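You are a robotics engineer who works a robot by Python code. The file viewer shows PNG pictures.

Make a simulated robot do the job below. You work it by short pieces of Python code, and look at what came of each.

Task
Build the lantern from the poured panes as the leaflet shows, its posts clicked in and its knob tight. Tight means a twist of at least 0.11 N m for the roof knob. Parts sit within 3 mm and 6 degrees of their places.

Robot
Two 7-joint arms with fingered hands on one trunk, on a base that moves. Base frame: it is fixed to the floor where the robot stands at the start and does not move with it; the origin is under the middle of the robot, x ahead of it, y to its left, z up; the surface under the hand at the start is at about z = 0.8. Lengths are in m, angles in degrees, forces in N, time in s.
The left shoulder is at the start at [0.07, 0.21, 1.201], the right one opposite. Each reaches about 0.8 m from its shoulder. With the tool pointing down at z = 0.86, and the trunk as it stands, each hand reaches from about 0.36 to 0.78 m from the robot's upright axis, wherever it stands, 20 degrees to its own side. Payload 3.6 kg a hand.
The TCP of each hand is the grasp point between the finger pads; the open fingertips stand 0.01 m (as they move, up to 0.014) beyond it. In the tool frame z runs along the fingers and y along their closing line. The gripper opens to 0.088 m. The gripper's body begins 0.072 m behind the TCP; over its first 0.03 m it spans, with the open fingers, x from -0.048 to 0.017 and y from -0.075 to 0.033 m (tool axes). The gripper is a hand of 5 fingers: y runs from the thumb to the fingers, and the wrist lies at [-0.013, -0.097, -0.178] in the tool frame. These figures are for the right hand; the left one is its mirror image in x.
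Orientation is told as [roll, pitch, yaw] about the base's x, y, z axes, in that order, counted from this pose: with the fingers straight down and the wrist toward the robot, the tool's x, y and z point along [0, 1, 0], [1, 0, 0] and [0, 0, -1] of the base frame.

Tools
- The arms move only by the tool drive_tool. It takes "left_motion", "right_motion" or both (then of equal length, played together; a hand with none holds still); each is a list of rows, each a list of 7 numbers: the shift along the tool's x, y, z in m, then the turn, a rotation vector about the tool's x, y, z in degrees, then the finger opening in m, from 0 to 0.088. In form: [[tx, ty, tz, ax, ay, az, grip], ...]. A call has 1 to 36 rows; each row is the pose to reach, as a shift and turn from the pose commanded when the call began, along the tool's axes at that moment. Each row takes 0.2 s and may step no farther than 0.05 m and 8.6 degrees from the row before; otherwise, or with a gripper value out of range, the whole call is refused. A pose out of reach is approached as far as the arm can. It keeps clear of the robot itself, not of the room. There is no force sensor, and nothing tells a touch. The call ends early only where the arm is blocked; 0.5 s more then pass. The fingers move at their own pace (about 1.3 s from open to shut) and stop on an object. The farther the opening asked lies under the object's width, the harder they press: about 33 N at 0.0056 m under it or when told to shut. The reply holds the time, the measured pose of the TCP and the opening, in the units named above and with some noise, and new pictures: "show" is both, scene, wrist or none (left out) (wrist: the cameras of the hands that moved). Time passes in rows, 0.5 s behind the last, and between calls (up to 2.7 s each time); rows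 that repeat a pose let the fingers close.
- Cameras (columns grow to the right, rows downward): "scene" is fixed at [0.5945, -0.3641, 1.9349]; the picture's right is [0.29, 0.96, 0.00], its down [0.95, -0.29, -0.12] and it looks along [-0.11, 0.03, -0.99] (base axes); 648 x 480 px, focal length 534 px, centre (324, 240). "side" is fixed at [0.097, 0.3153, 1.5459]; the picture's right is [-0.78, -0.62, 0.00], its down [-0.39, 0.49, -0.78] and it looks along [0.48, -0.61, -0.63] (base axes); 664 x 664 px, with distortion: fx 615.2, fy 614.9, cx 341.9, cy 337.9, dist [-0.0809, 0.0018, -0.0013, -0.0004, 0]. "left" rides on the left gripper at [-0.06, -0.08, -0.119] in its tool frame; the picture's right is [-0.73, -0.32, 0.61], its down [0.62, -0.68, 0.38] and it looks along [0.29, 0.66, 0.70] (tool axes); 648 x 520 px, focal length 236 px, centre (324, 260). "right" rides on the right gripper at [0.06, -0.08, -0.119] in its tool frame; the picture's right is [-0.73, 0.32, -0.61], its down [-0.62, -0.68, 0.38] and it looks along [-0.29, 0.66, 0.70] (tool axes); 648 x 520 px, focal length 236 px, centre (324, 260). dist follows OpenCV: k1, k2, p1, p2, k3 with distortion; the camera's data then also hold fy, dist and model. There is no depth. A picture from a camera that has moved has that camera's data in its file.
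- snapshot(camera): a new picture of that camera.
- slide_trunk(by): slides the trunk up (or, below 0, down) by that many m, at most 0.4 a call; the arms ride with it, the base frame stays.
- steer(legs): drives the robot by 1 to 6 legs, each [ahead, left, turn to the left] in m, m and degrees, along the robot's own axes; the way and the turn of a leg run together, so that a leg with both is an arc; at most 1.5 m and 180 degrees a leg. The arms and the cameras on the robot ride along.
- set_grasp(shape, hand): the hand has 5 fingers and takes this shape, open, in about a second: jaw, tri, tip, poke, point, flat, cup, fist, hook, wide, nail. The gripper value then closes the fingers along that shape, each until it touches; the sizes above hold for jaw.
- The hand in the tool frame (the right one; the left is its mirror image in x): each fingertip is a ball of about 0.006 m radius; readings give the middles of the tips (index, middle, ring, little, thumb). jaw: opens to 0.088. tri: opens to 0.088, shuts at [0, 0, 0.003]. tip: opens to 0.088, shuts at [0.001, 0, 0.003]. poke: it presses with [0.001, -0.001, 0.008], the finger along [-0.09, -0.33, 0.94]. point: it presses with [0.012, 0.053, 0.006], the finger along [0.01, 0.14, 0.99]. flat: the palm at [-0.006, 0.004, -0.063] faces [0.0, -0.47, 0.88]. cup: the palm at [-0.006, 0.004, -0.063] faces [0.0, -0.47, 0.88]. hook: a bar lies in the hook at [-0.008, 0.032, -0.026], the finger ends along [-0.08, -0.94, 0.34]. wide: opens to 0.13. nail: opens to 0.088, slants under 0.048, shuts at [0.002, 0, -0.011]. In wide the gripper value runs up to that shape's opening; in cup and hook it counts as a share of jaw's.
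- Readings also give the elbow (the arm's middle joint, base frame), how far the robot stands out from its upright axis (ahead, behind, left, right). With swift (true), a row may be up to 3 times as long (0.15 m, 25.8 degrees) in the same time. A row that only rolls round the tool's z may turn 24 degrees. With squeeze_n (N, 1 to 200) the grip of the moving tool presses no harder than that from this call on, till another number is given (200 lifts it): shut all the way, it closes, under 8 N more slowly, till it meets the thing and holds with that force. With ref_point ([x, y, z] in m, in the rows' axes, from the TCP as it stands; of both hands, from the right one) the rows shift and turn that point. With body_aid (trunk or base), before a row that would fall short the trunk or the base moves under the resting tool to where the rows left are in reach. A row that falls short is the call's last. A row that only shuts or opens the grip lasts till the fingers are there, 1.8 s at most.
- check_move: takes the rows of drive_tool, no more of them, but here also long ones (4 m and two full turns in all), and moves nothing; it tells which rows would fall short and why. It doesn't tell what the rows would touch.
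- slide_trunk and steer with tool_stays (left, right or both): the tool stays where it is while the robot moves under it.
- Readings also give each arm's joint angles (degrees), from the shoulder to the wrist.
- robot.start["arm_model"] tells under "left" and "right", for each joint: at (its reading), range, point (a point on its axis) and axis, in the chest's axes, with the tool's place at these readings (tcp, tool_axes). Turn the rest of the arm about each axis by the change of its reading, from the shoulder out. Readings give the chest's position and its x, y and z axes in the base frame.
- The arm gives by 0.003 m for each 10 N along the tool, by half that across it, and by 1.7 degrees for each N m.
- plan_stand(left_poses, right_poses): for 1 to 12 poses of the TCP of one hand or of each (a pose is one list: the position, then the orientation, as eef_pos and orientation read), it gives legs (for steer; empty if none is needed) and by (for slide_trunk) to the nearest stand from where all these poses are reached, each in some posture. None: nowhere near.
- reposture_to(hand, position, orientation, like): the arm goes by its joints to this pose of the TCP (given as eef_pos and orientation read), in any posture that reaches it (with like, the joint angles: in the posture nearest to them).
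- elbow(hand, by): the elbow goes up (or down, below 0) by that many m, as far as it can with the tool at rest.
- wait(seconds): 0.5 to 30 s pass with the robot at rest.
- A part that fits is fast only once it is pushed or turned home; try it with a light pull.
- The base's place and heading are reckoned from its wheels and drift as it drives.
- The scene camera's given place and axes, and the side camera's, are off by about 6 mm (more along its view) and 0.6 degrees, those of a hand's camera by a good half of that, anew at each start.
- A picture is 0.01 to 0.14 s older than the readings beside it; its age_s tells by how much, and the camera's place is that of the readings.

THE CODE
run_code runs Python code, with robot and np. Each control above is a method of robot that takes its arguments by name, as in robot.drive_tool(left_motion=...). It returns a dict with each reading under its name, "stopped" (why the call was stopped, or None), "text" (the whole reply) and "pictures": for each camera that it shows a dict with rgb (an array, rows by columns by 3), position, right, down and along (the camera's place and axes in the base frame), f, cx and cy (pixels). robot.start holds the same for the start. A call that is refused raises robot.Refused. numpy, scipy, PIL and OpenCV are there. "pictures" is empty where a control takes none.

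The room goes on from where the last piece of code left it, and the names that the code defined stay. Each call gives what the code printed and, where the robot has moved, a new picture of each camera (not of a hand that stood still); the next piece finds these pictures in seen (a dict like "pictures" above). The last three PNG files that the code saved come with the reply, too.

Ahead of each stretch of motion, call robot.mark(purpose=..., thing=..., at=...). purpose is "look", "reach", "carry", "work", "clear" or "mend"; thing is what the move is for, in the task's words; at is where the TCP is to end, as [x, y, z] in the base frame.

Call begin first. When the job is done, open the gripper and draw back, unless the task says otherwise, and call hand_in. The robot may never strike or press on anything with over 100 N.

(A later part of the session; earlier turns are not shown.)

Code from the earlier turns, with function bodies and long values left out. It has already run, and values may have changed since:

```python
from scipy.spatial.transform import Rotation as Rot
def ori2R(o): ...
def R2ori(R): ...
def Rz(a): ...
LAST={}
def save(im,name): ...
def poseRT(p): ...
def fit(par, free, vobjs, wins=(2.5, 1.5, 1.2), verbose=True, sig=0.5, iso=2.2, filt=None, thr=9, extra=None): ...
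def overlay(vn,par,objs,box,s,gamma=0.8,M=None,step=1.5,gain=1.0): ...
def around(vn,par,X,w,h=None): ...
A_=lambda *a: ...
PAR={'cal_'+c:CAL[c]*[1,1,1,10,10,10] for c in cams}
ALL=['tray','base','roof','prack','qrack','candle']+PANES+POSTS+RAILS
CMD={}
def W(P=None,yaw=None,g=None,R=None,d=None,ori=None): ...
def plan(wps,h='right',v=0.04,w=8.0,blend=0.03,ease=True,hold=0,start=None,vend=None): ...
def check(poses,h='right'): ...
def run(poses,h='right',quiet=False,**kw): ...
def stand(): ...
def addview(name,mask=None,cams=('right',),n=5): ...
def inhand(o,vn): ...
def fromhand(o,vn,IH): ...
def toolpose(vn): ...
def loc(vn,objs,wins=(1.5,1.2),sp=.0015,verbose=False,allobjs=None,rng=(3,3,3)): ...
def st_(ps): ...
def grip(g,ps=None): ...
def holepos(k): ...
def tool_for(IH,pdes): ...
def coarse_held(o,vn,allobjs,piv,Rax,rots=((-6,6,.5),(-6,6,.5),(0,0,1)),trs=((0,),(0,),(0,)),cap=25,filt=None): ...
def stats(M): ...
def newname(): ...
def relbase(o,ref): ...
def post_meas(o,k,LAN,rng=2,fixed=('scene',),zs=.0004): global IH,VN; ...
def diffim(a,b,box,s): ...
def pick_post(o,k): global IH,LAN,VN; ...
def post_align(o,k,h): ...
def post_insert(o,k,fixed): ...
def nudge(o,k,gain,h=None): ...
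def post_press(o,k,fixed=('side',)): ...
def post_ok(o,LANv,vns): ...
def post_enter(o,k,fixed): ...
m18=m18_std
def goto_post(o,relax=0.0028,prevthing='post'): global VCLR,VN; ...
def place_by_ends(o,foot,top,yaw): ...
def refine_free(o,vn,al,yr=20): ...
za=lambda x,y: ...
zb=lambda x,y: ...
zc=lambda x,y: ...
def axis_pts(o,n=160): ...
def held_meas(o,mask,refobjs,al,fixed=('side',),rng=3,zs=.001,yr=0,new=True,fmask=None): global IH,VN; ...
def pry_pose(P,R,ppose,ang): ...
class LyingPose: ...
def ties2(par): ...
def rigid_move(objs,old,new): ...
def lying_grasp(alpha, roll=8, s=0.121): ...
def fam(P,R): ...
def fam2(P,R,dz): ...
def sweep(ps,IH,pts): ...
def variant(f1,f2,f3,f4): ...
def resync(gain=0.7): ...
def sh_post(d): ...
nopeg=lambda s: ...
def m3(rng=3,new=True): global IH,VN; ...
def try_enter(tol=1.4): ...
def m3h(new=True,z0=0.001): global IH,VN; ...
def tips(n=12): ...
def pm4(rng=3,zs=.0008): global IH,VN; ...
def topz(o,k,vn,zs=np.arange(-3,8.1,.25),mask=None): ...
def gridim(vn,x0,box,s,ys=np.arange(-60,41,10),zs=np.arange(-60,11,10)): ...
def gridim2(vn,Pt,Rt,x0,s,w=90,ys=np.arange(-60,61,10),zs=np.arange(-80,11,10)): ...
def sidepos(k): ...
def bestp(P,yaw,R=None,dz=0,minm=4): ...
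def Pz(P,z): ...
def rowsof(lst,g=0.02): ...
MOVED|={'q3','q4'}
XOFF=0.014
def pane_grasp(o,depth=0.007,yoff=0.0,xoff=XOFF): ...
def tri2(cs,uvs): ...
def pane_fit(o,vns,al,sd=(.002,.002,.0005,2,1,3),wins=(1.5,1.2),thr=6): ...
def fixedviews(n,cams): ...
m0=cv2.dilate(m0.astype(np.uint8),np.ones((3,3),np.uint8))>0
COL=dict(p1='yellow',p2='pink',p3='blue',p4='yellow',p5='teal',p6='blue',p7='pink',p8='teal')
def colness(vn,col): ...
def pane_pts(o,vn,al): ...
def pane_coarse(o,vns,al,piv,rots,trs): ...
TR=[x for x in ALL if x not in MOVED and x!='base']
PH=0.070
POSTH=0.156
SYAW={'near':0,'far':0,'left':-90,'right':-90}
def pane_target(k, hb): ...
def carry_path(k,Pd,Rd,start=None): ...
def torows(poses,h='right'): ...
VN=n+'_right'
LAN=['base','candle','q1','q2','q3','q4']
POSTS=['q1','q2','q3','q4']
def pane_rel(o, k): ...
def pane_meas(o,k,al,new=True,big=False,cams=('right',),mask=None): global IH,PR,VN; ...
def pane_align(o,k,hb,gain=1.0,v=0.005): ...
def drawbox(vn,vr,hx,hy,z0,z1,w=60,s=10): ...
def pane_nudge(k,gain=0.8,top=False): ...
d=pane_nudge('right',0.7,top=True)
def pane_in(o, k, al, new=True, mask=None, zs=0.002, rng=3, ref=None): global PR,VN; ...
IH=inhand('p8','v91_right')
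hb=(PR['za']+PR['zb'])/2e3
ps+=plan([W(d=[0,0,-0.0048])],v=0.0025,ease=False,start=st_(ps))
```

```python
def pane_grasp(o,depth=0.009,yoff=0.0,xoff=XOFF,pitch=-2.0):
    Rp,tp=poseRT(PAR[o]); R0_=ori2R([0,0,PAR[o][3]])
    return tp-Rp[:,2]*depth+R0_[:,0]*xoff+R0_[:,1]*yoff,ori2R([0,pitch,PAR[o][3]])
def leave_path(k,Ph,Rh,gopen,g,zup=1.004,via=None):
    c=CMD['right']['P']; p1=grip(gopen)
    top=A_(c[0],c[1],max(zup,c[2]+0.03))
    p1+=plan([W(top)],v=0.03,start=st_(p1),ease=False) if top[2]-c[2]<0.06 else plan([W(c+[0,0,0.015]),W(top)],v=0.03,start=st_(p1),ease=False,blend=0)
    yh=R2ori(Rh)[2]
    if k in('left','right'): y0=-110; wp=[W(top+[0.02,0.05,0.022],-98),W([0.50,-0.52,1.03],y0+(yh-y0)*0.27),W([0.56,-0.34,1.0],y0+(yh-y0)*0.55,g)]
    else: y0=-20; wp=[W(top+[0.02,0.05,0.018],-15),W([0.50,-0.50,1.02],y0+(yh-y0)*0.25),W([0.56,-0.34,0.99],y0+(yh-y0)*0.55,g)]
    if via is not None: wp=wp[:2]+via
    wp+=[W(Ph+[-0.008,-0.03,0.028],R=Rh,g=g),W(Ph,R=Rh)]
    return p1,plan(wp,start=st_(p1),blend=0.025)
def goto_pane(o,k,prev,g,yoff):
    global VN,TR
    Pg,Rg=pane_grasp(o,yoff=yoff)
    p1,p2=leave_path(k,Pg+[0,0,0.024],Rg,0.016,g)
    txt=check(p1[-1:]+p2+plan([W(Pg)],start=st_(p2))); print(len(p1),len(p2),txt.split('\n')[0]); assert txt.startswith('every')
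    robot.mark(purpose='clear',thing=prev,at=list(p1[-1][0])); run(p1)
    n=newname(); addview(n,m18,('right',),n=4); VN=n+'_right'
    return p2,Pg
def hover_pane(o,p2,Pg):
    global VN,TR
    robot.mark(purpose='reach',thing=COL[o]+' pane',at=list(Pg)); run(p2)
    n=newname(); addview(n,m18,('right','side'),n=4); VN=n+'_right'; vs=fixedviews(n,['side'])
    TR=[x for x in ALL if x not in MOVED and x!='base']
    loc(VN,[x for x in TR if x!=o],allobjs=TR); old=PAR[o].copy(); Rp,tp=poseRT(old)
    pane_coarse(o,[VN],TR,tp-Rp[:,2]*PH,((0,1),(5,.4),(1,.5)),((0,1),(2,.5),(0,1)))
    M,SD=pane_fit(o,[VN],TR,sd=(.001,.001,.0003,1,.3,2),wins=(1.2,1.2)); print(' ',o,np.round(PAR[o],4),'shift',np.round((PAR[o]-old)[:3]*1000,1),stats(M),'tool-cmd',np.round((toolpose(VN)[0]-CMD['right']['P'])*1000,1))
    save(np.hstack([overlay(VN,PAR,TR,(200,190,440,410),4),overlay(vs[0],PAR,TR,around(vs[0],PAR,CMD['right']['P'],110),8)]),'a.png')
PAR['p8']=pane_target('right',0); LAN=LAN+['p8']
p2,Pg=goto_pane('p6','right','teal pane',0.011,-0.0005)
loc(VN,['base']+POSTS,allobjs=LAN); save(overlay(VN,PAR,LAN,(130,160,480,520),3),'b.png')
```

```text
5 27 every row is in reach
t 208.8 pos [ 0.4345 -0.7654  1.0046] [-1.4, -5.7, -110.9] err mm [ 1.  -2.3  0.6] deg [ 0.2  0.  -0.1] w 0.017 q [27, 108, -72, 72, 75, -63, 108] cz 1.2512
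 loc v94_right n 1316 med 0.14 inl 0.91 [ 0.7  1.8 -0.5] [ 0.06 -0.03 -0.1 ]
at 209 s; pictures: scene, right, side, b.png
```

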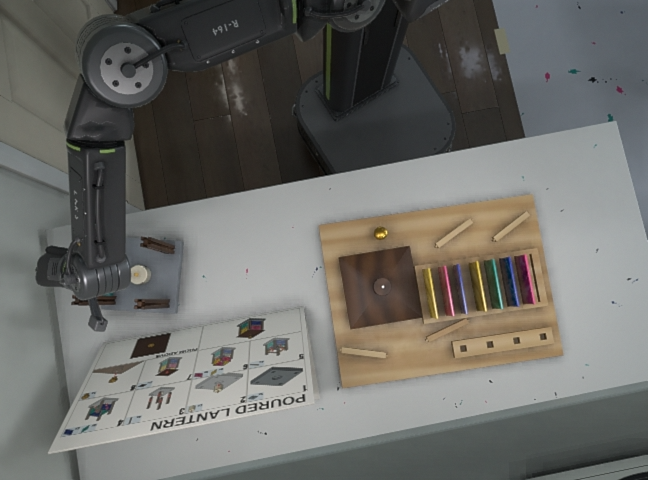

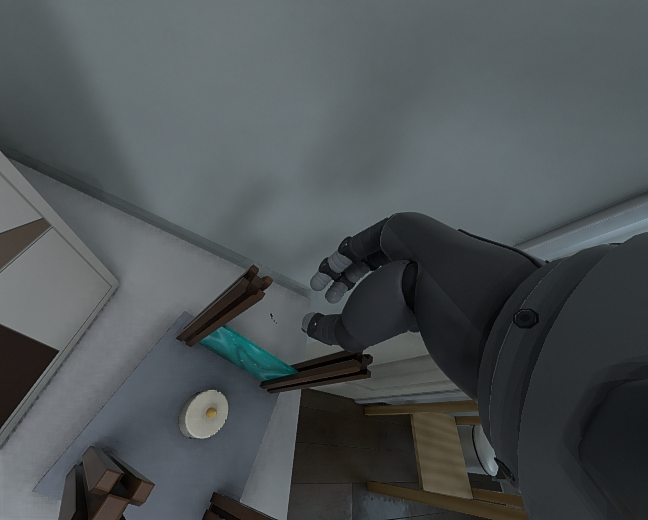

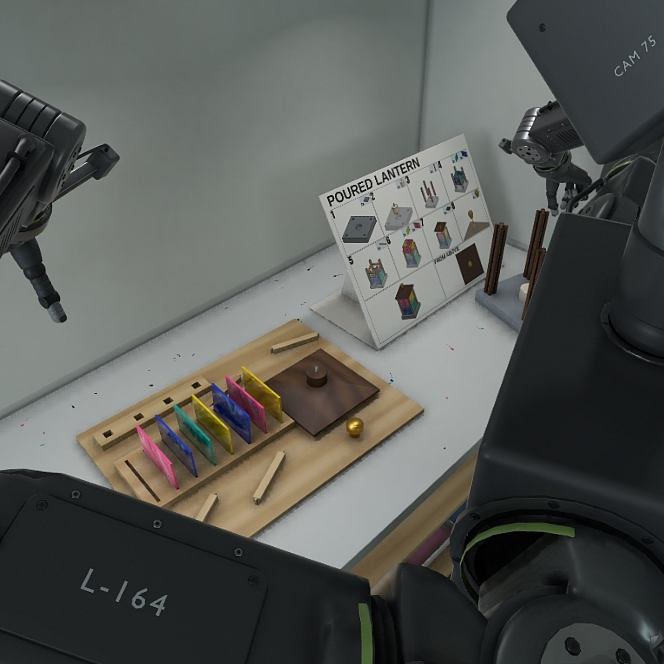

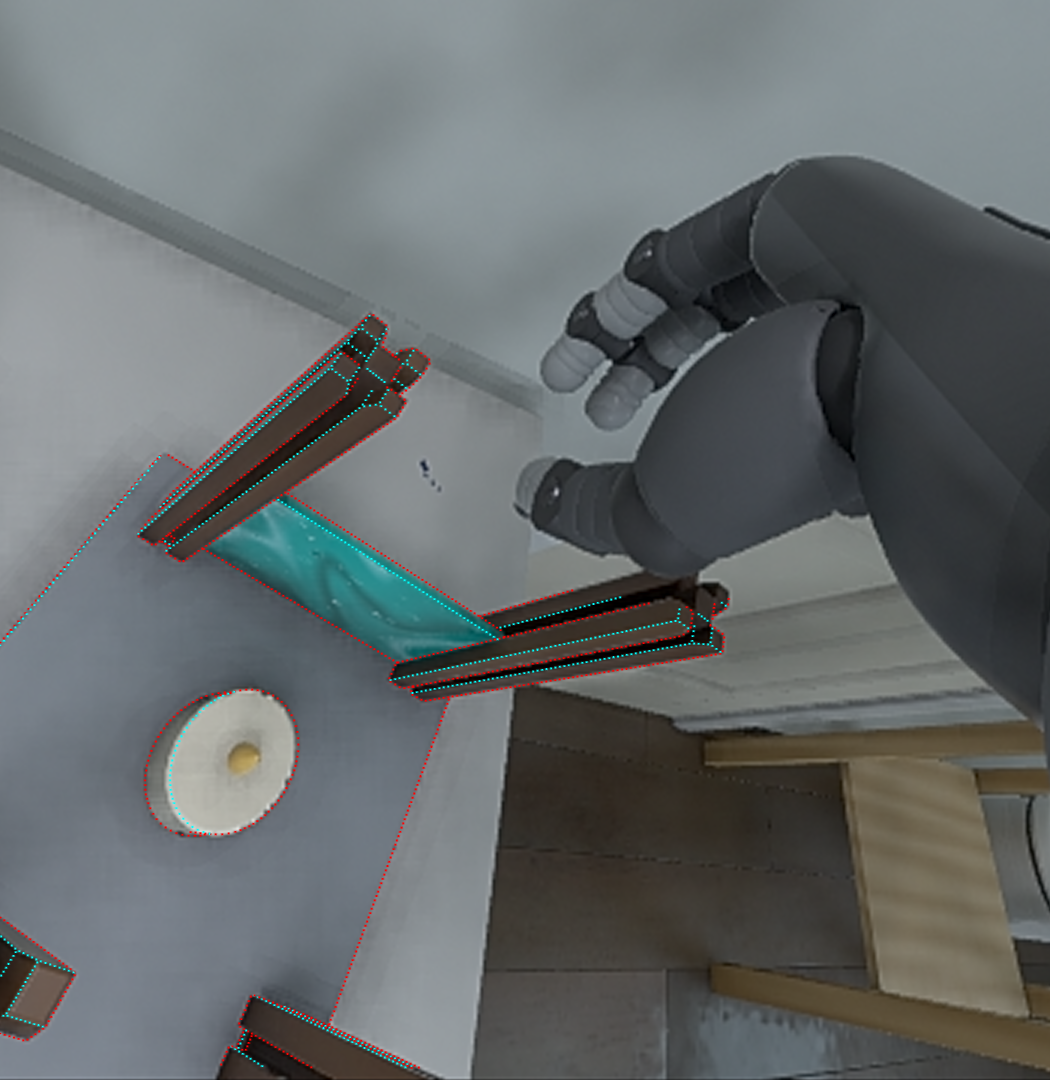

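```python
hover_pane('p6',p2,Pg); print(np.round(tips(4)*1000,1))
```

```text
t 215.4 pos [0.6537 0.0043 0.8918] [0.0, -1.8, 81.6] err mm [-1.4 -0.3 -0.9] deg [-0.2  0.  -0.1] w 0.013 q [48, 34, -56, 78, 78, -58, -39] cz 1.2517
 loc v95_right n 1390 med 0.16 inl 0.85 [ 1.4 -0.   0.7] [ 0.06 -0.01  0.08]
  p6 [ 0.6702  0.0032  0.8777 81.6781  0.0279 -0.508 ] shift [ 1.2  0.2 -0. ] {'v95_right': (100, 0.12, 0.77)} tool-cmd [-1.1 -1.3 -1. ]
[[  8.1  10.2   2.9]
 [ -5.9  11.3   3. ]
 [-19.9  -6.7 -47.2]
 [-30.2  -7.5 -52. ]
 [  0.7 -12.7   1.9]]
at 215 s; pictures: scene, right, side, a.png
```

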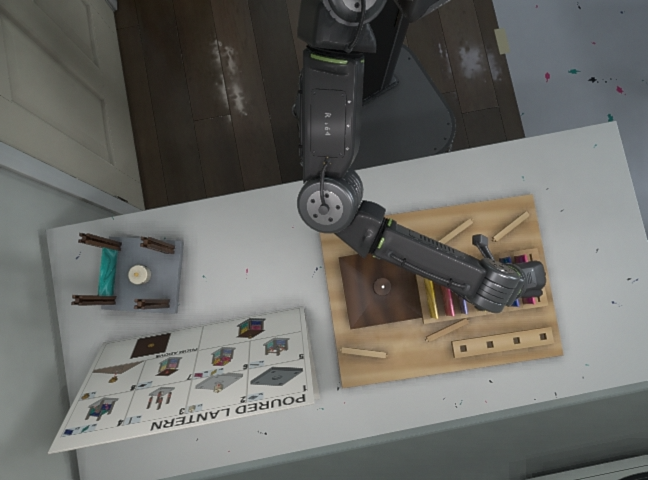

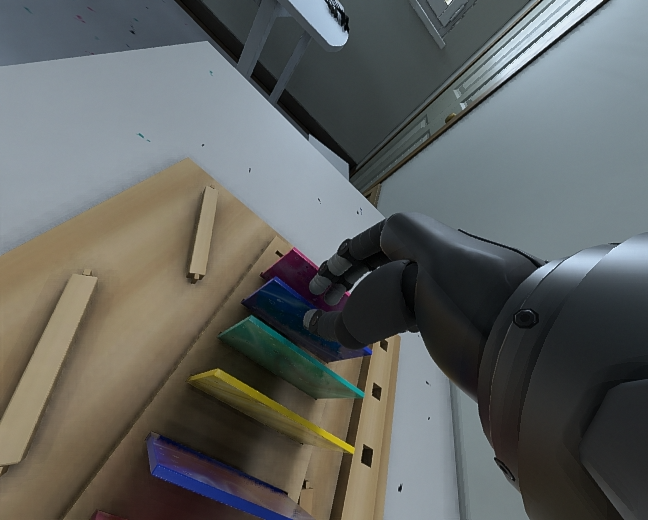

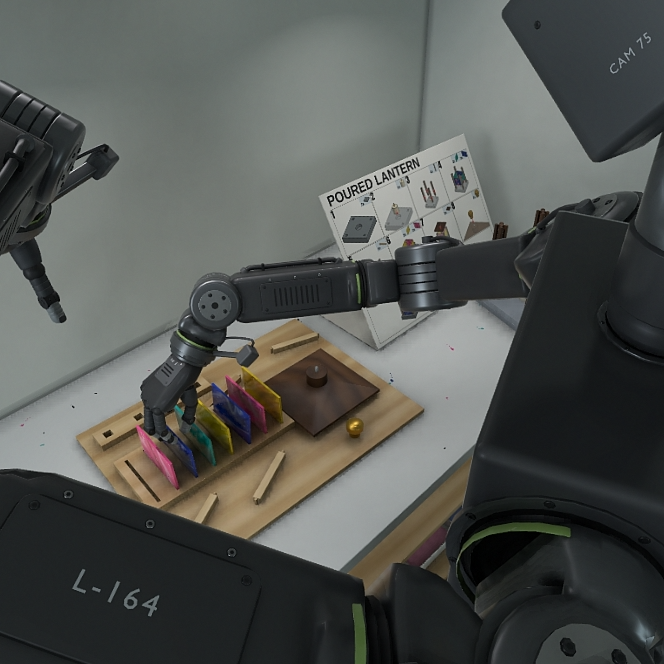

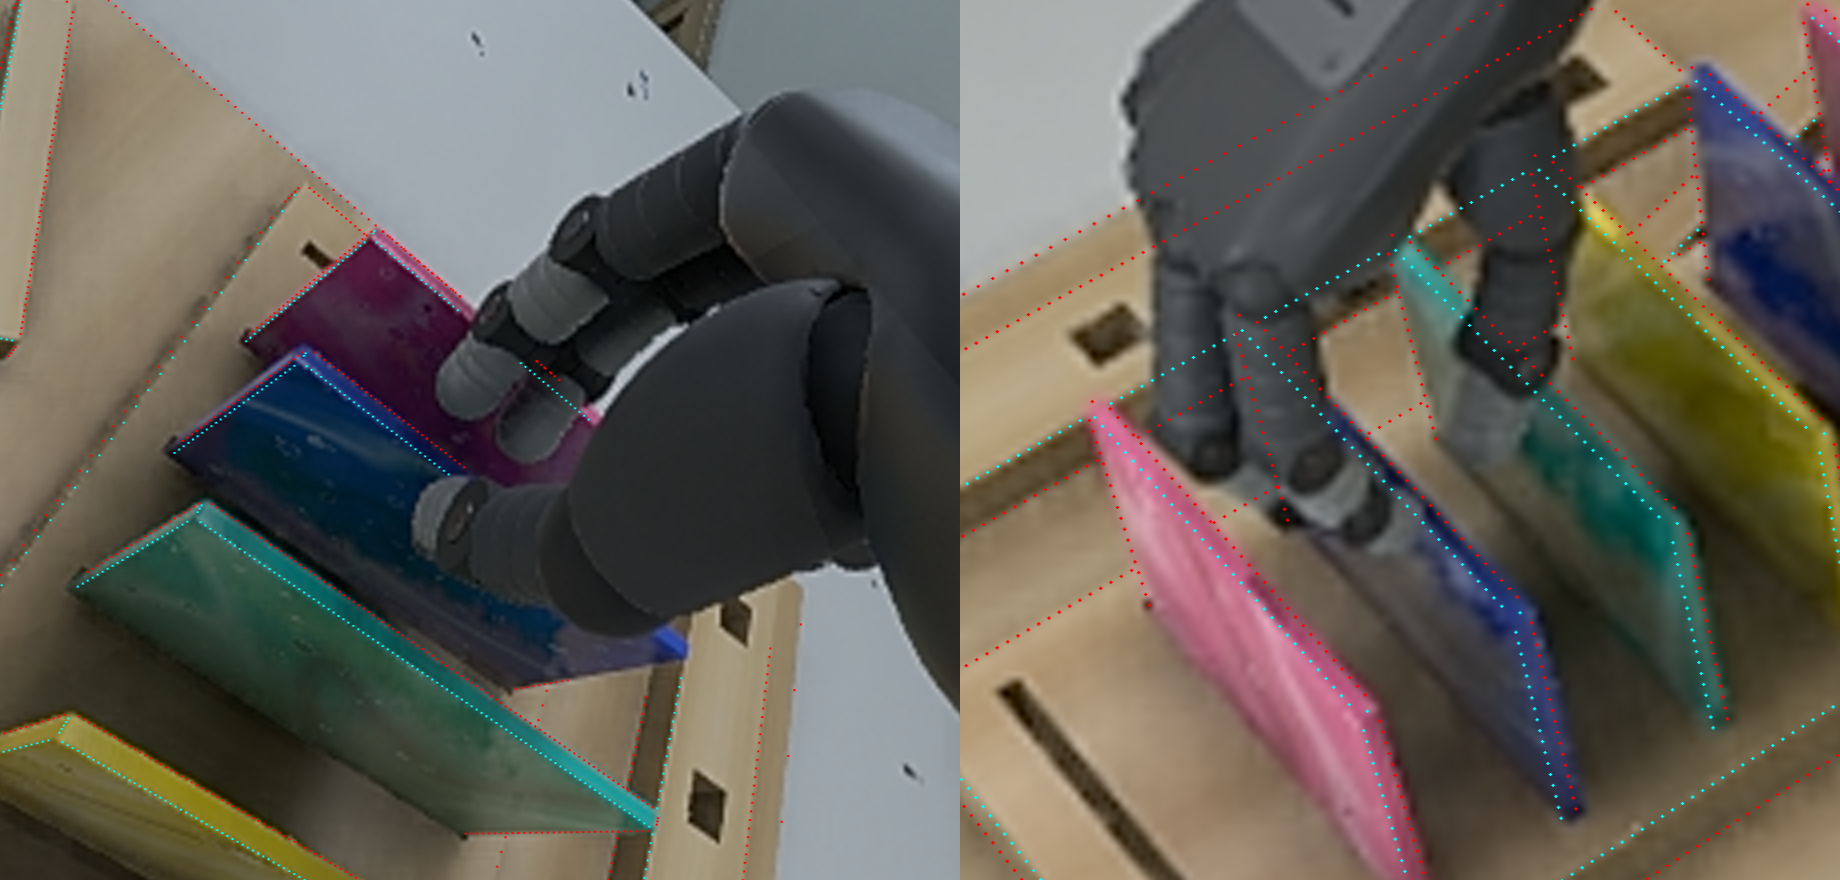

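```python
IHP=IH
def pick_pane(o,yoff=0.0):
    global VN,IH,TR
    resync(0.7); Pg,Rg=pane_grasp(o,yoff=yoff)
    c=CMD['right']['P']
    p1=plan([W([Pg[0],Pg[1],c[2]-0.008],R=Rg),W(Pg,R=Rg)],v=0.009,blend=0,ease=False); p1+=grip(0.0,p1)
    run(p1,squeeze_n=12)
    n=newname(); addview(n,m0,('right',),n=3); VN=n+'_right'
    loc(VN,[x for x in TR if x!=o],allobjs=TR); Rp,tp=poseRT(PAR[o])
    pane_coarse(o,[VN],TR,tp-Rp[:,2]*PH,((0,1),(6,.4),(1.5,.5)),((0,1),(2,.5),(0,1)))
    M,SD=pane_fit(o,[VN],TR,sd=(.001,.001,.0003,1,.3,2),wins=(1.2,1.2)); IH=inhand(o,VN)
    print(' ',o,np.round(PAR[o],4),'inhand',np.round(IH[1]*1000,1),stats(M),'tool-cmd',np.round((toolpose(VN)[0]-CMD['right']['P'])*1000,1))
    save(overlay(VN,PAR,TR,(200,190,440,410),4),'a.png')
pick_pane('p6',0.0)
```

```text
t 217.6 pos [0.6557 0.0036 0.8696] [0.0, -1.8, 81.6] err mm [-0.7 -1.8  0.9] deg [-0.2  0.  -0.1] w 0.0039 q [47, 32, -56, 74, 79, -56, -43] cz 1.2517
 loc v96_right n 1410 med 0.17 inl 0.88 [1.4 0.5 1.1] [ 0.14 -0.04  0.09]
  p6 [ 0.6697  0.0024  0.8777 80.7984  0.1213 -1.3312] inhand [-12.8   0.3  -9. ] {'v96_right': (115, 0.11, 0.97)} tool-cmd [ 0.6 -1.1 -0. ]
at 218 s; pictures: scene, right, side, a.png
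```

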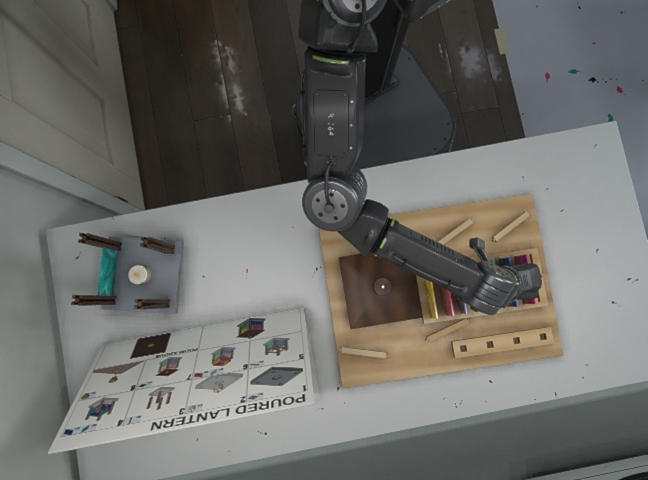

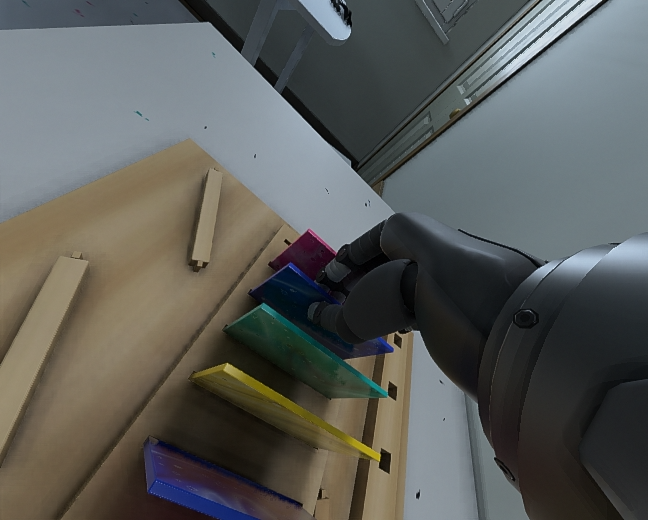

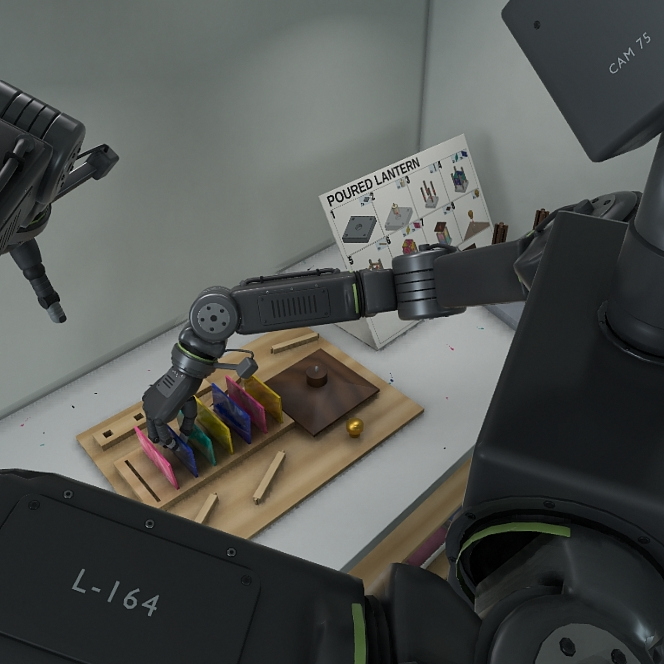

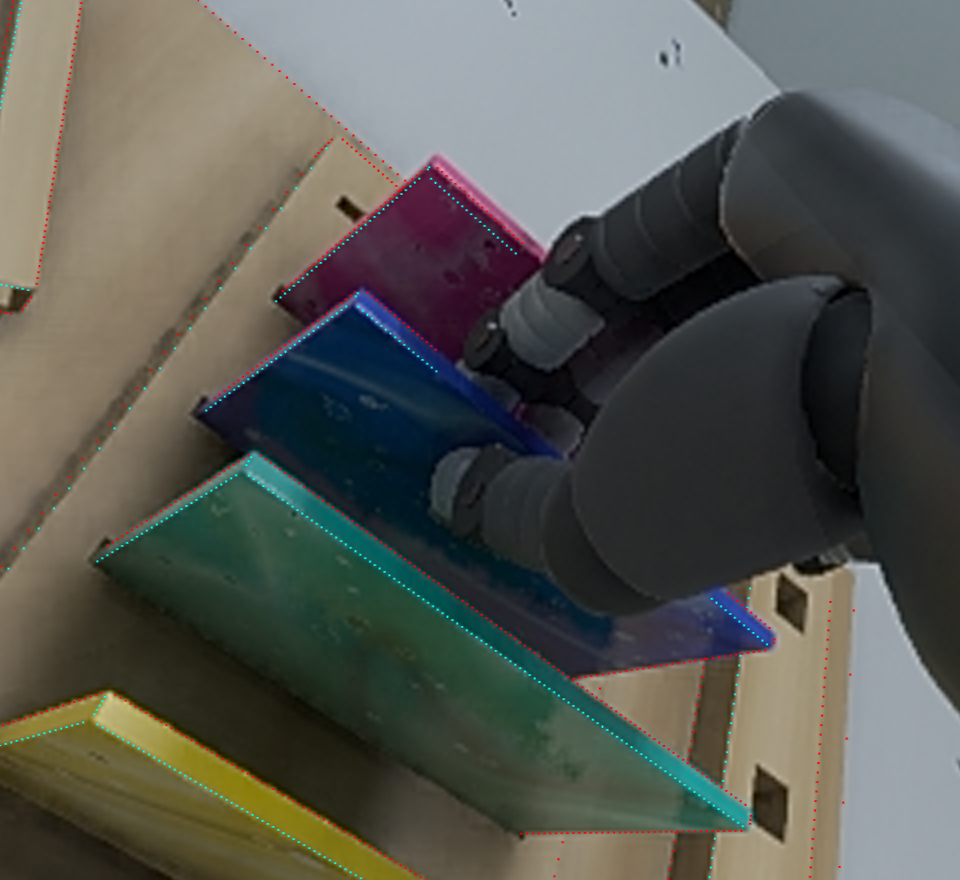

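```python
print(np.round(tips(6)*1000,1))
def lift_pane(o,k,hbf):
    Rl=ori2R([0,0,PAR['base'][3]+SYAW[k]]); Pl=sidepos(k)+Rl[:,0]*XOFF+[0,0,0.061+hbf]
    robot.mark(purpose='carry',thing=COL[o]+' pane',at=list(Pl))
    p1=plan([W(d=[0,0,0.02])],v=0.01,ease=False); p1+=plan([W(d=[-0.001,-0.002,0.066])],v=0.025,ease=False,start=st_(p1))
    return p1
p1=lift_pane('p6','far',0); run(p1); MOVED.add('p6'); TR=[x for x in ALL if x not in MOVED and x!='base']
def pane_air(o):
    global VN,IH
    n=newname(); addview(n,m0,('right',),n=3); VN=n+'_right'
    fromhand(o,VN,IH); loc(VN,TR,allobjs=TR+[o]); fromhand(o,VN,IH); Pt,Rt=toolpose(VN)
    pane_coarse(o,[VN],TR+[o],Pt,((3,1),(9,.75),(4,1)),((1,1),(0,1),(0,1)))
    pane_coarse(o,[VN],TR+[o],Pt,((1,.5),(.9,.3),(1,.5)),((.6,.6),(.6,.6),(.6,.6)))
    M,SD=fit(PAR,{o:(range(6),None,[.001,.001,.001,2,2,3])},{VN:([o],TR+[o])},wins=(1.3,1.2),verbose=False,thr=6); IH=inhand(o,VN)
    print(' ',o,np.round(PAR[o],4),'inhand',np.round(IH[1]*1000,1),np.round(np.degrees([IH[0][0,0],IH[0][0,2],IH[0][1,2]]),1),stats(M))
    save(overlay(VN,PAR,TR+[o],(200,190,440,410),4),'a.png')
pane_air('p6'); print(np.round(tips(4)*1000,1))
```

```text
[[  5.8   5.4   2.2]
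 [ -7.8   5.4   2.2]
 [-20.7  -5.7 -50.7]
 [-29.6  -5.6 -54.7]
 [  0.   -5.5   0.3]]
t 219.2 pos [0.6553 0.0044 0.9541] [-0.1, -1.8, 81.6] err mm [-0.1  1.  -0.6] deg [-0.2 -0.1 -0.1] w 0.0024 q [52, 35, -53, 84, 79, -64, -33] cz 1.2517
 loc v97_right n 1243 med 0.13 inl 0.89 [ 0.7 -0.   0.8] [ 0.2  -0.    0.02]
  p6 [ 0.6686  0.0034  0.9622 80.4239  1.0505  0.8827] inhand [-12.9   0.1  -8.7] [-1.3 -1.1  2.8] {'v97_right': (204, 0.11, 0.93)}
[[  6.6   5.2   2.5]
 [ -5.5   5.4   2.2]
 [-20.2  -3.6 -55.6]
 [-30.5  -4.5 -58.7]
 [ -0.   -5.5   1.4]]
at 219 s; pictures: scene, right, side, a.png
```

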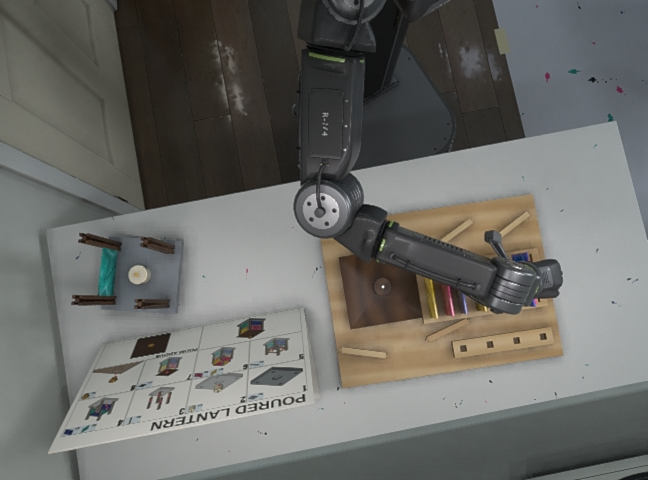

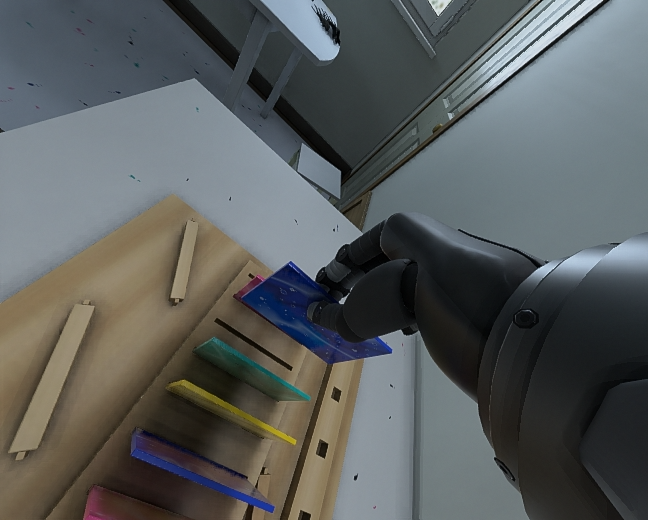

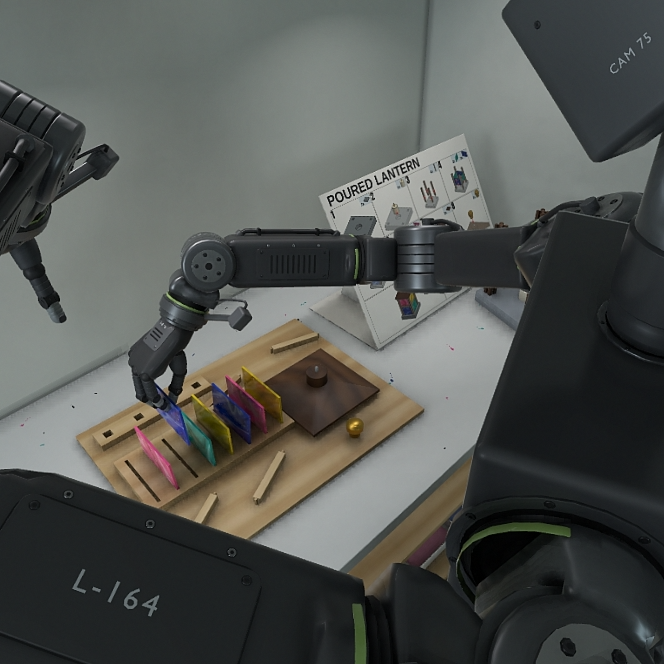

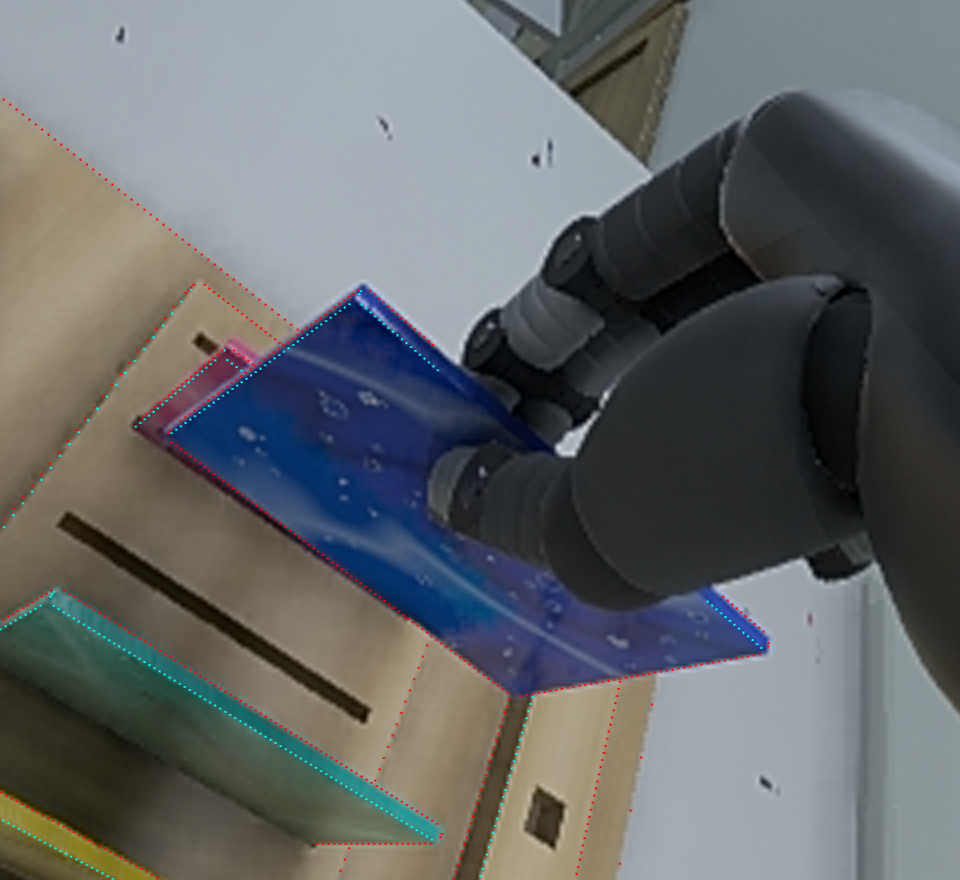

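```python
def carry_pane(o,k,start=None,pre=[]):
    global IH
    Rt_=Rot.from_rotvec([np.radians(-4.5)-(-np.arcsin(IH[0][1,2])),0,0]).as_matrix()
    Pd,Rd=tool_for(IH,pane_target(k,POSTH+0.008))
    p2=carry_path(k,Pd,Rd,start)
    txt=check((pre+p2)[::2]+plan([W(Pd),W(d=[0,0,-0.165])],start=st_(p2),v=0.1,ease=False)); print(len(pre+p2),txt.split('\n')[0]); assert txt.startswith('every')
    assert min(x[1] for x in sweep(p2,IH,[(0,.05,-.07),(0,-.05,-.07),(0,.05,0),(0,-.05,0)]))>0.04
    run(pre+p2); pane_meas(o,k,LAN,big=True); print('elbow',LAST['right_elbow'])
    save(overlay(VN,PAR,LAN+[o],(190,240,410,400),6),'a.png')
print([k for k in LAST if 'elbow' in k])
try: carry_pane('p6','far')
except KeyError as e: print('key',e); save(overlay(VN,PAR,LAN+['p6'],(190,240,410,400),6),'a.png')
```

```text
['left_elbow', 'right_elbow']
21 every row is in reach
t 223.9 pos [ 0.4968 -0.7113  1.0481] [-0.8, -2.8, -18.7] err mm [ 1.9  1.8 -1.2] deg [ 0.3 -0.1  0. ] w 0.0038 q [66, 118, -90, 75, 120, -34, -21] cz 1.2546
 loc v98_right n 1409 med 0.20 inl 0.87 [-1.1 -0.1  0. ] [ 0.09 -0.12 -0.08]
   ca -2.5 cb -3.8 along 0.7 za 162.7 zb 163.0 topx 1.2 topy 0.8 tilt 3.5 roll 0.1 | inhand [-13.6   0.7  -8.8] {'v98_right': (205, 0.08, 0.83)} tool-cmd [ 1.   1.2 -1.3]
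elbow [0.163, -0.5187, 1.3028]
at 224 s; pictures: scene, right, side, a.png
```

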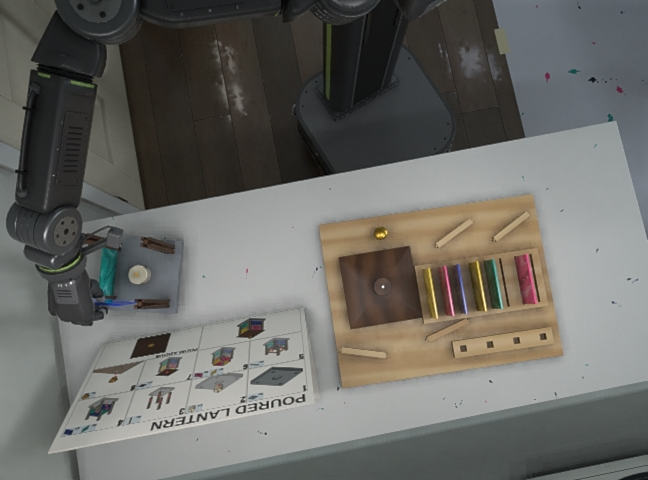

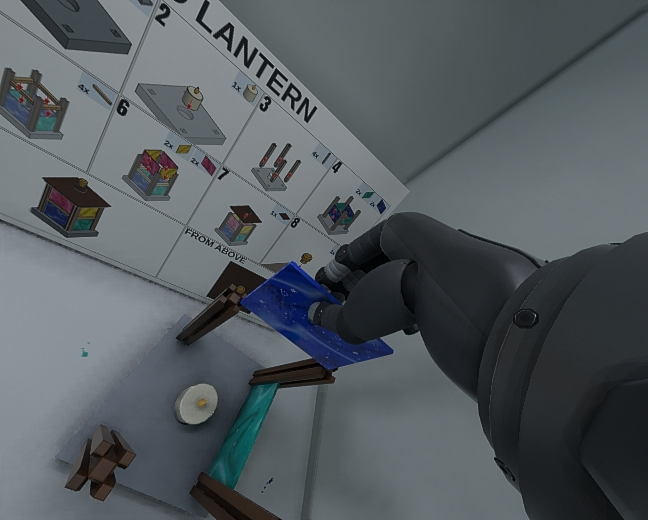

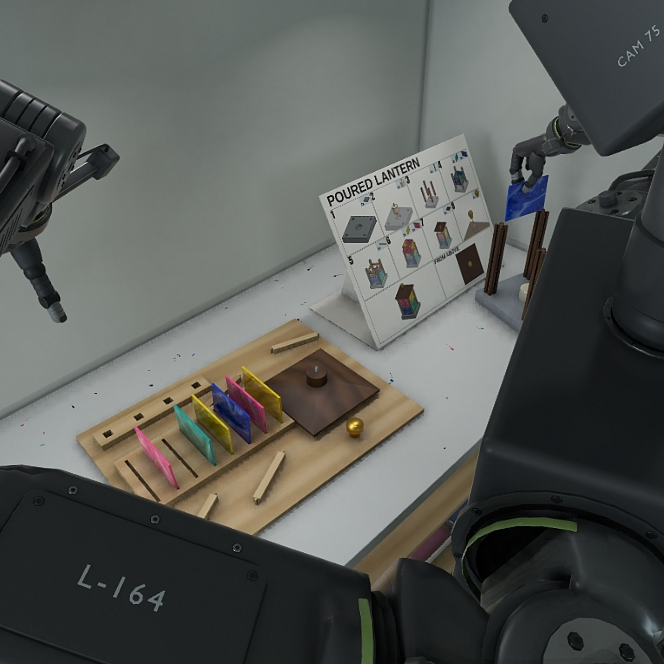

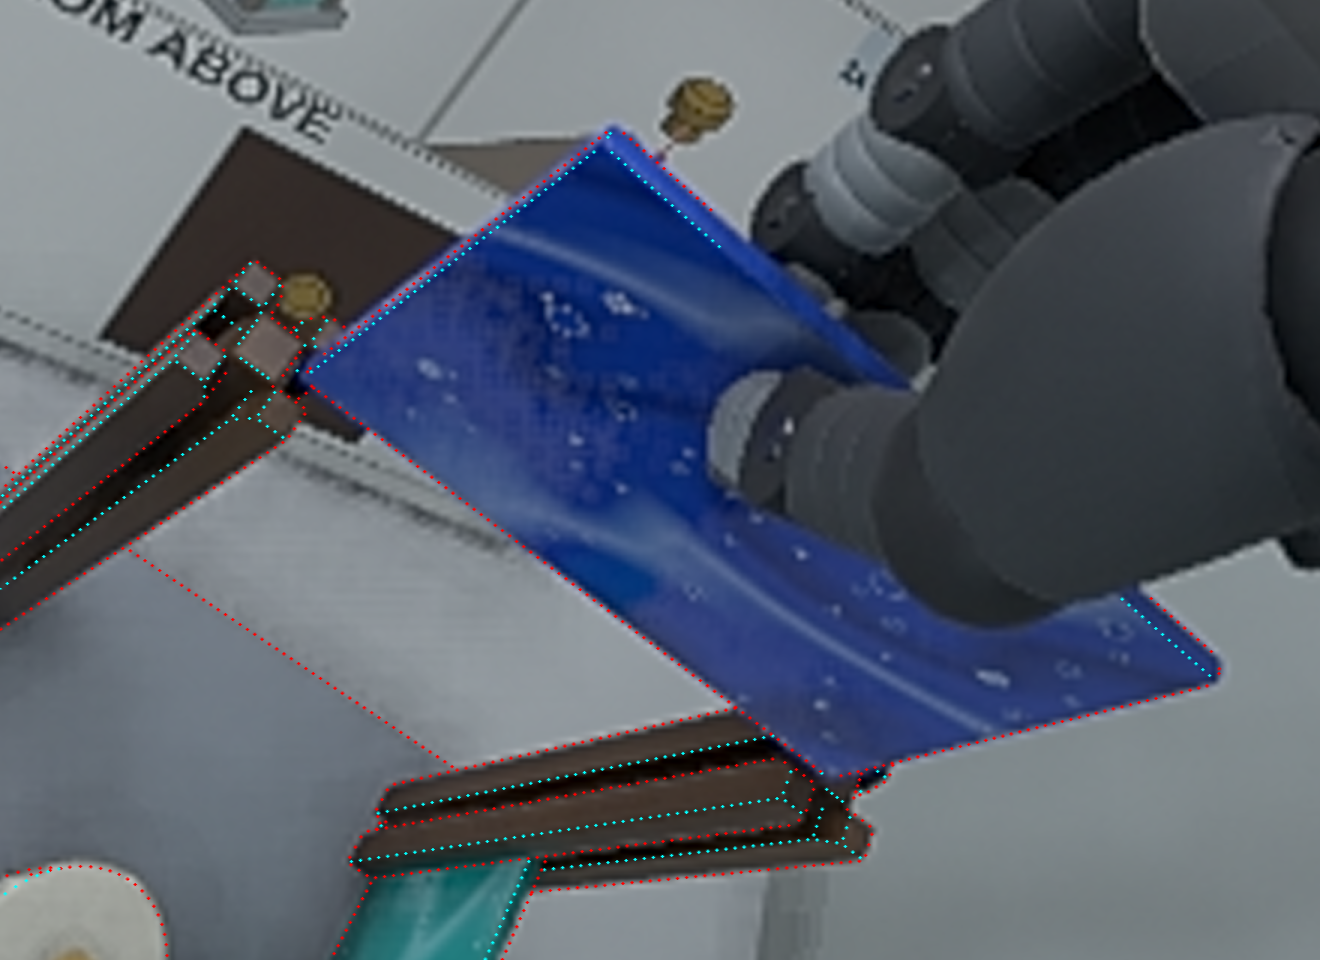

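```python
def pane_enter(o,k):
    for i in range(4):
        ok=max(abs(PR['ca']),abs(PR['cb']))<2.3 and abs(PR['along'])<1.7 and abs(PR['tilt'])<2.2 and abs(PR['roll'])<1.3 and abs(PR['ca']-PR['cb'])<1.8
        if ok: break
        if abs(PR['tilt'])<1.5 and abs(PR['roll'])<1.0 and abs(PR['ca']-PR['cb'])<1.3:
            run(plan([W(d=pane_nudge(k,0.75)+[0,0,POSTH+0.003-min(PR['za'],PR['zb'])*1e-3])],v=0.005,ease=False))
        else: run(pane_align(o,k,POSTH+0.003))
        pane_meas(o,k,LAN)
    assert ok
    hb=min(PR['za'],PR['zb'])*1e-3
    ps=plan([W(d=pane_nudge(k,0.7)+[0,0,POSTH+0.0015-hb])],v=0.004,ease=False); ps+=plan([W(d=[0,0,-0.011])],v=0.003,ease=False,start=st_(ps))
    run(ps); pane_meas(o,k,LAN)
    save(overlay(VN,PAR,LAN+[o],(190,240,410,400),6),'a.png')
pane_enter('p6','far')
```

```text
t 225.1 pos [ 0.4949 -0.7136  1.0453] [-1.0, -6.4, -18.2] err mm [ 1.1  0.  -0.3] deg [ 0.1 -0.1 -0.2] w 0.0038 q [70, 120, -94, 77, 122, -30, -24] cz 1.2545
 loc v99_right n 1330 med 0.17 inl 0.90 [-0.9  1.   0.8] [-0.   -0.16 -0.02]
   ca 0.2 cb 0.2 along -1.3 za 159.0 zb 158.9 topx 0.5 topy -1.3 tilt 0.2 roll -0.0 | inhand [-14.1   1.   -8.4] {'v99_right': (199, 0.06, 0.92)} tool-cmd [ 0.9  0.4 -1.1]
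t 226.6 pos [ 0.4948 -0.7125  1.0362] [-1.0, -6.5, -18.2] err mm [0.8 0.2 3.1] deg [ 0.1 -0.2 -0.2] w 0.0032 q [70, 119, -96, 77, 122, -28, -25] cz 1.2545
 loc v100_right n 1412 med 0.17 inl 0.89 [0.5 1.7 0. ] [ 0.17 -0.06 -0.  ]
   ca 0.3 cb 0.6 along -0.2 za 149.3 zb 149.5 topx -0.9 topy 0.0 tilt -1.1 roll 0.1 | inhand [-13.6   0.4  -8.8] {'v100_right': (201, 0.08, 0.84)} tool-cmd [0.4 0.6 1.5]
at 227 s; pictures: scene, right, side, a.png
```

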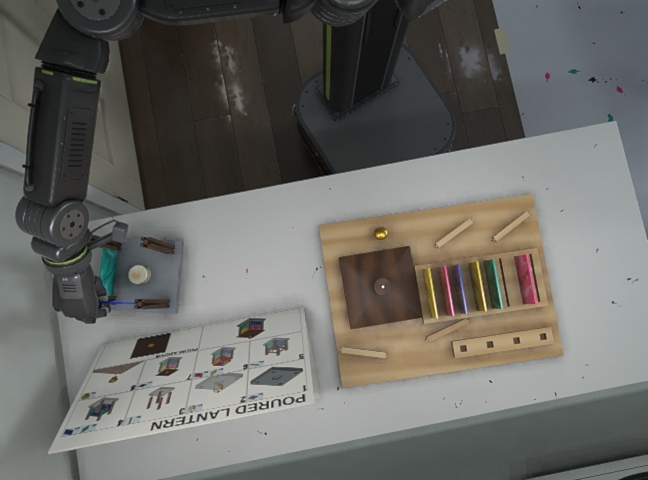

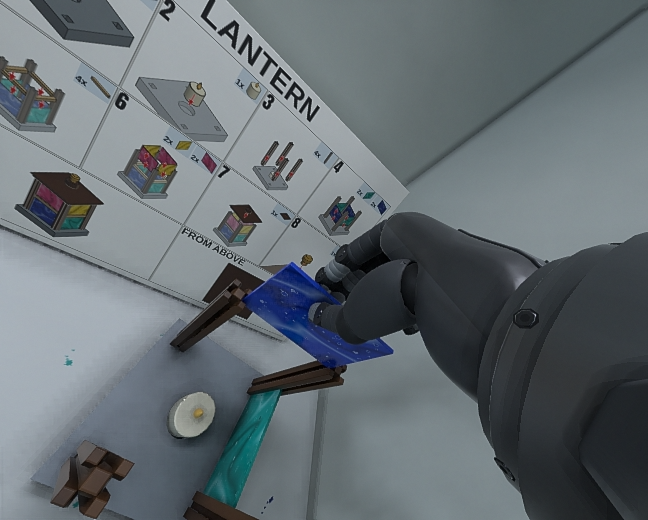

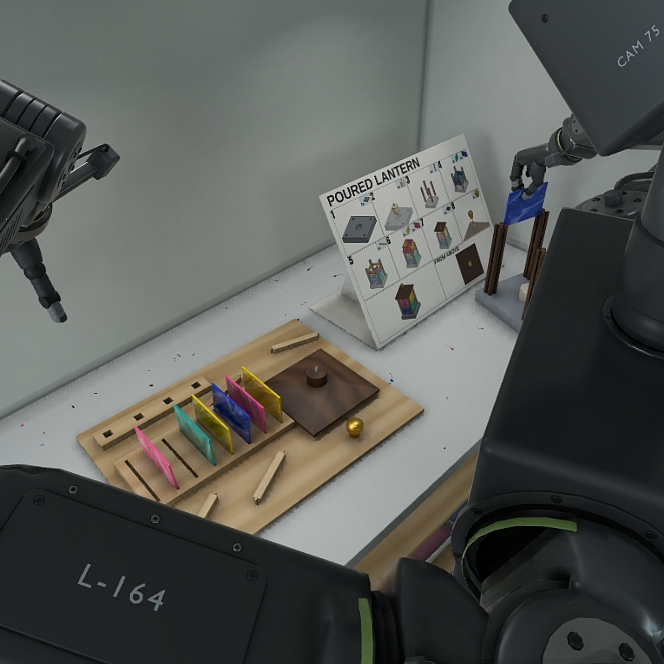

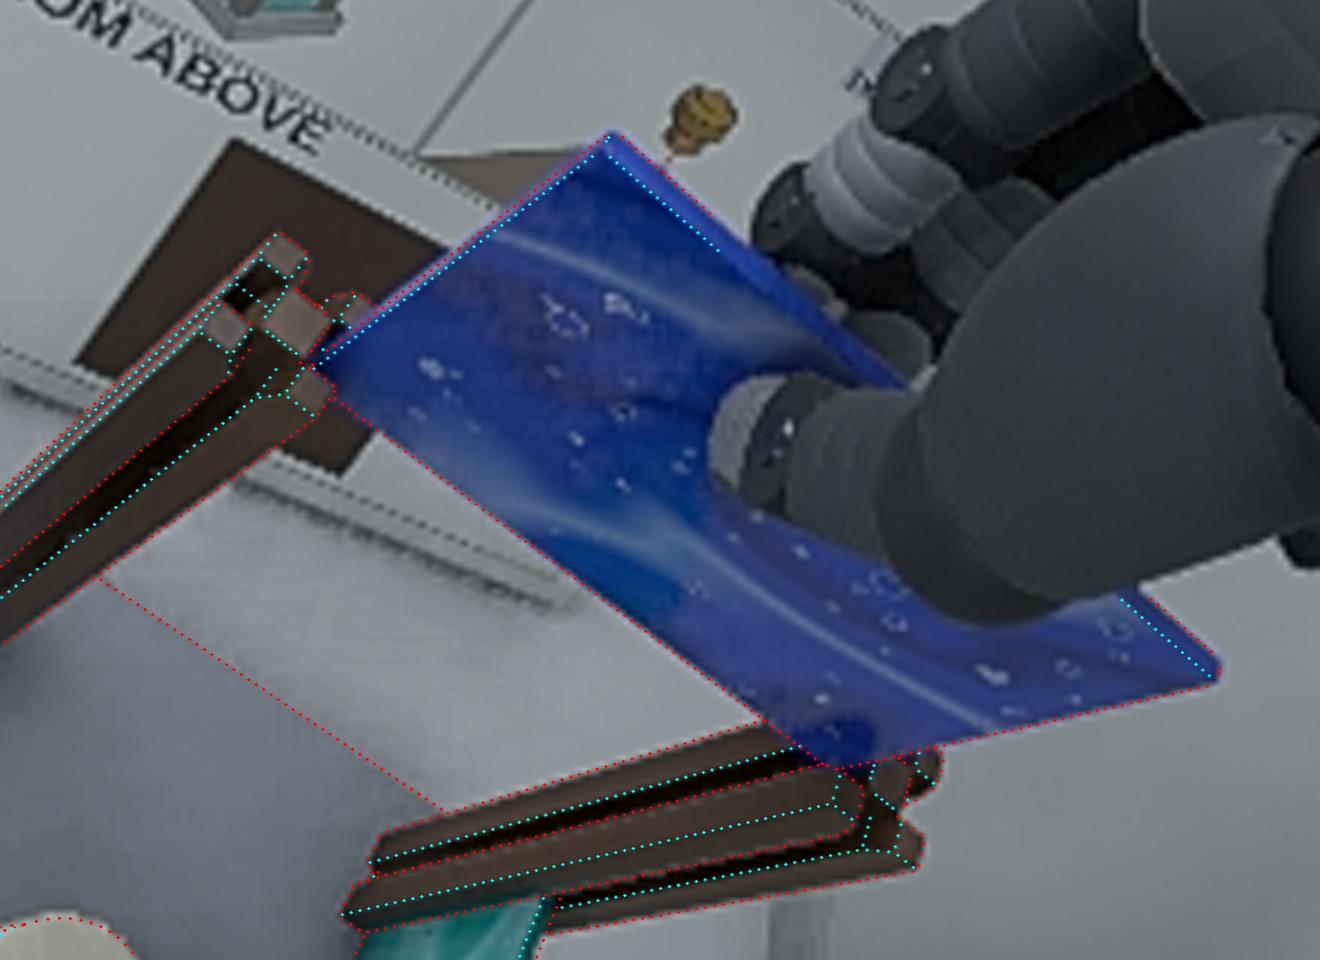

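```python
def pane_slide(o,k,hbf=0.0,mid=0.06):
    global IH
    assert max(PR['za'],PR['zb'])<151 and max(abs(PR['ca']),abs(PR['cb']))<1.6
    hb=(PR['za']+PR['zb'])/2e3; d=pane_nudge(k,0.5,top=True)
    if mid:
        run(plan([W(d=d+[0,0,-0.012]),W(d=[0,0,-(mid-0.012)])],v=0.012,blend=0)); pane_in(o,k,LAN)
        hb2=(PR['za']+PR['zb'])/2e3; assert abs(hb2-(hb-mid))<0.004,'stuck?'
        hb=hb2; d=np.zeros(3)
    ps=plan([W(d=d+[0,0,-0.012]),W(d=[0,0,-(hb-hbf-0.016)])],v=0.015,blend=0); ps+=plan([W(d=[0,0,-0.0048])],v=0.0025,ease=False,start=st_(ps))
    run(ps); pane_in(o,k,LAN)
    save(overlay(VN,PAR,LAN+[o],(130,160,480,520),3),'a.png')
pane_slide('p6','far',0,0.04)
```

```text
t 228.2 pos [ 0.4946 -0.7122  0.9936] [-1.0, -6.5, -18.2] err mm [0.1 0.7 0.5] deg [ 0.1 -0.2 -0.2] w 0.0037 q [76, 117, -105, 74, 124, -24, -29] cz 1.2545
 loc v101_right n 1304 med 0.18 inl 0.87 [ 0.  -0.6 -0. ] [ 0.11 -0.11 -0.13]
  in ca 1.0 cb 1.0 along -0.5 za 107.2 zb 106.8 topx 0.2 topy -0.7 tilt -0.7 roll -0.2 | by hand 107.8 {'v101_right': (136, 0.07, 0.9)} tool-cmd [ 0.2  0.1 -0.1]
t 230.9 pos [ 0.495  -0.7128  0.8861] [-1.2, -6.5, -18.1] err mm [0.5 0.1 0.8] deg [-0.1 -0.1 -0.1] w 0.0037 q [108, 112, -140, 62, 135, -19, -46] cz 1.2545
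 loc v102_right n 1250 med 0.23 inl 0.78 [0.2 0.4 0.1] [ 0.01  0.02 -0.06]
  in ca 0.1 cb 0.3 along -0.8 za 0.9 zb 0.8 topx 0.0 topy -0.9 tilt -0.2 roll -0.0 | by hand 0.2 {'v102_right': (107, 0.13, 0.95)} tool-cmd [ 0.9 -0.3  0.1]
at 231 s; pictures: scene, right, side, a.png
```

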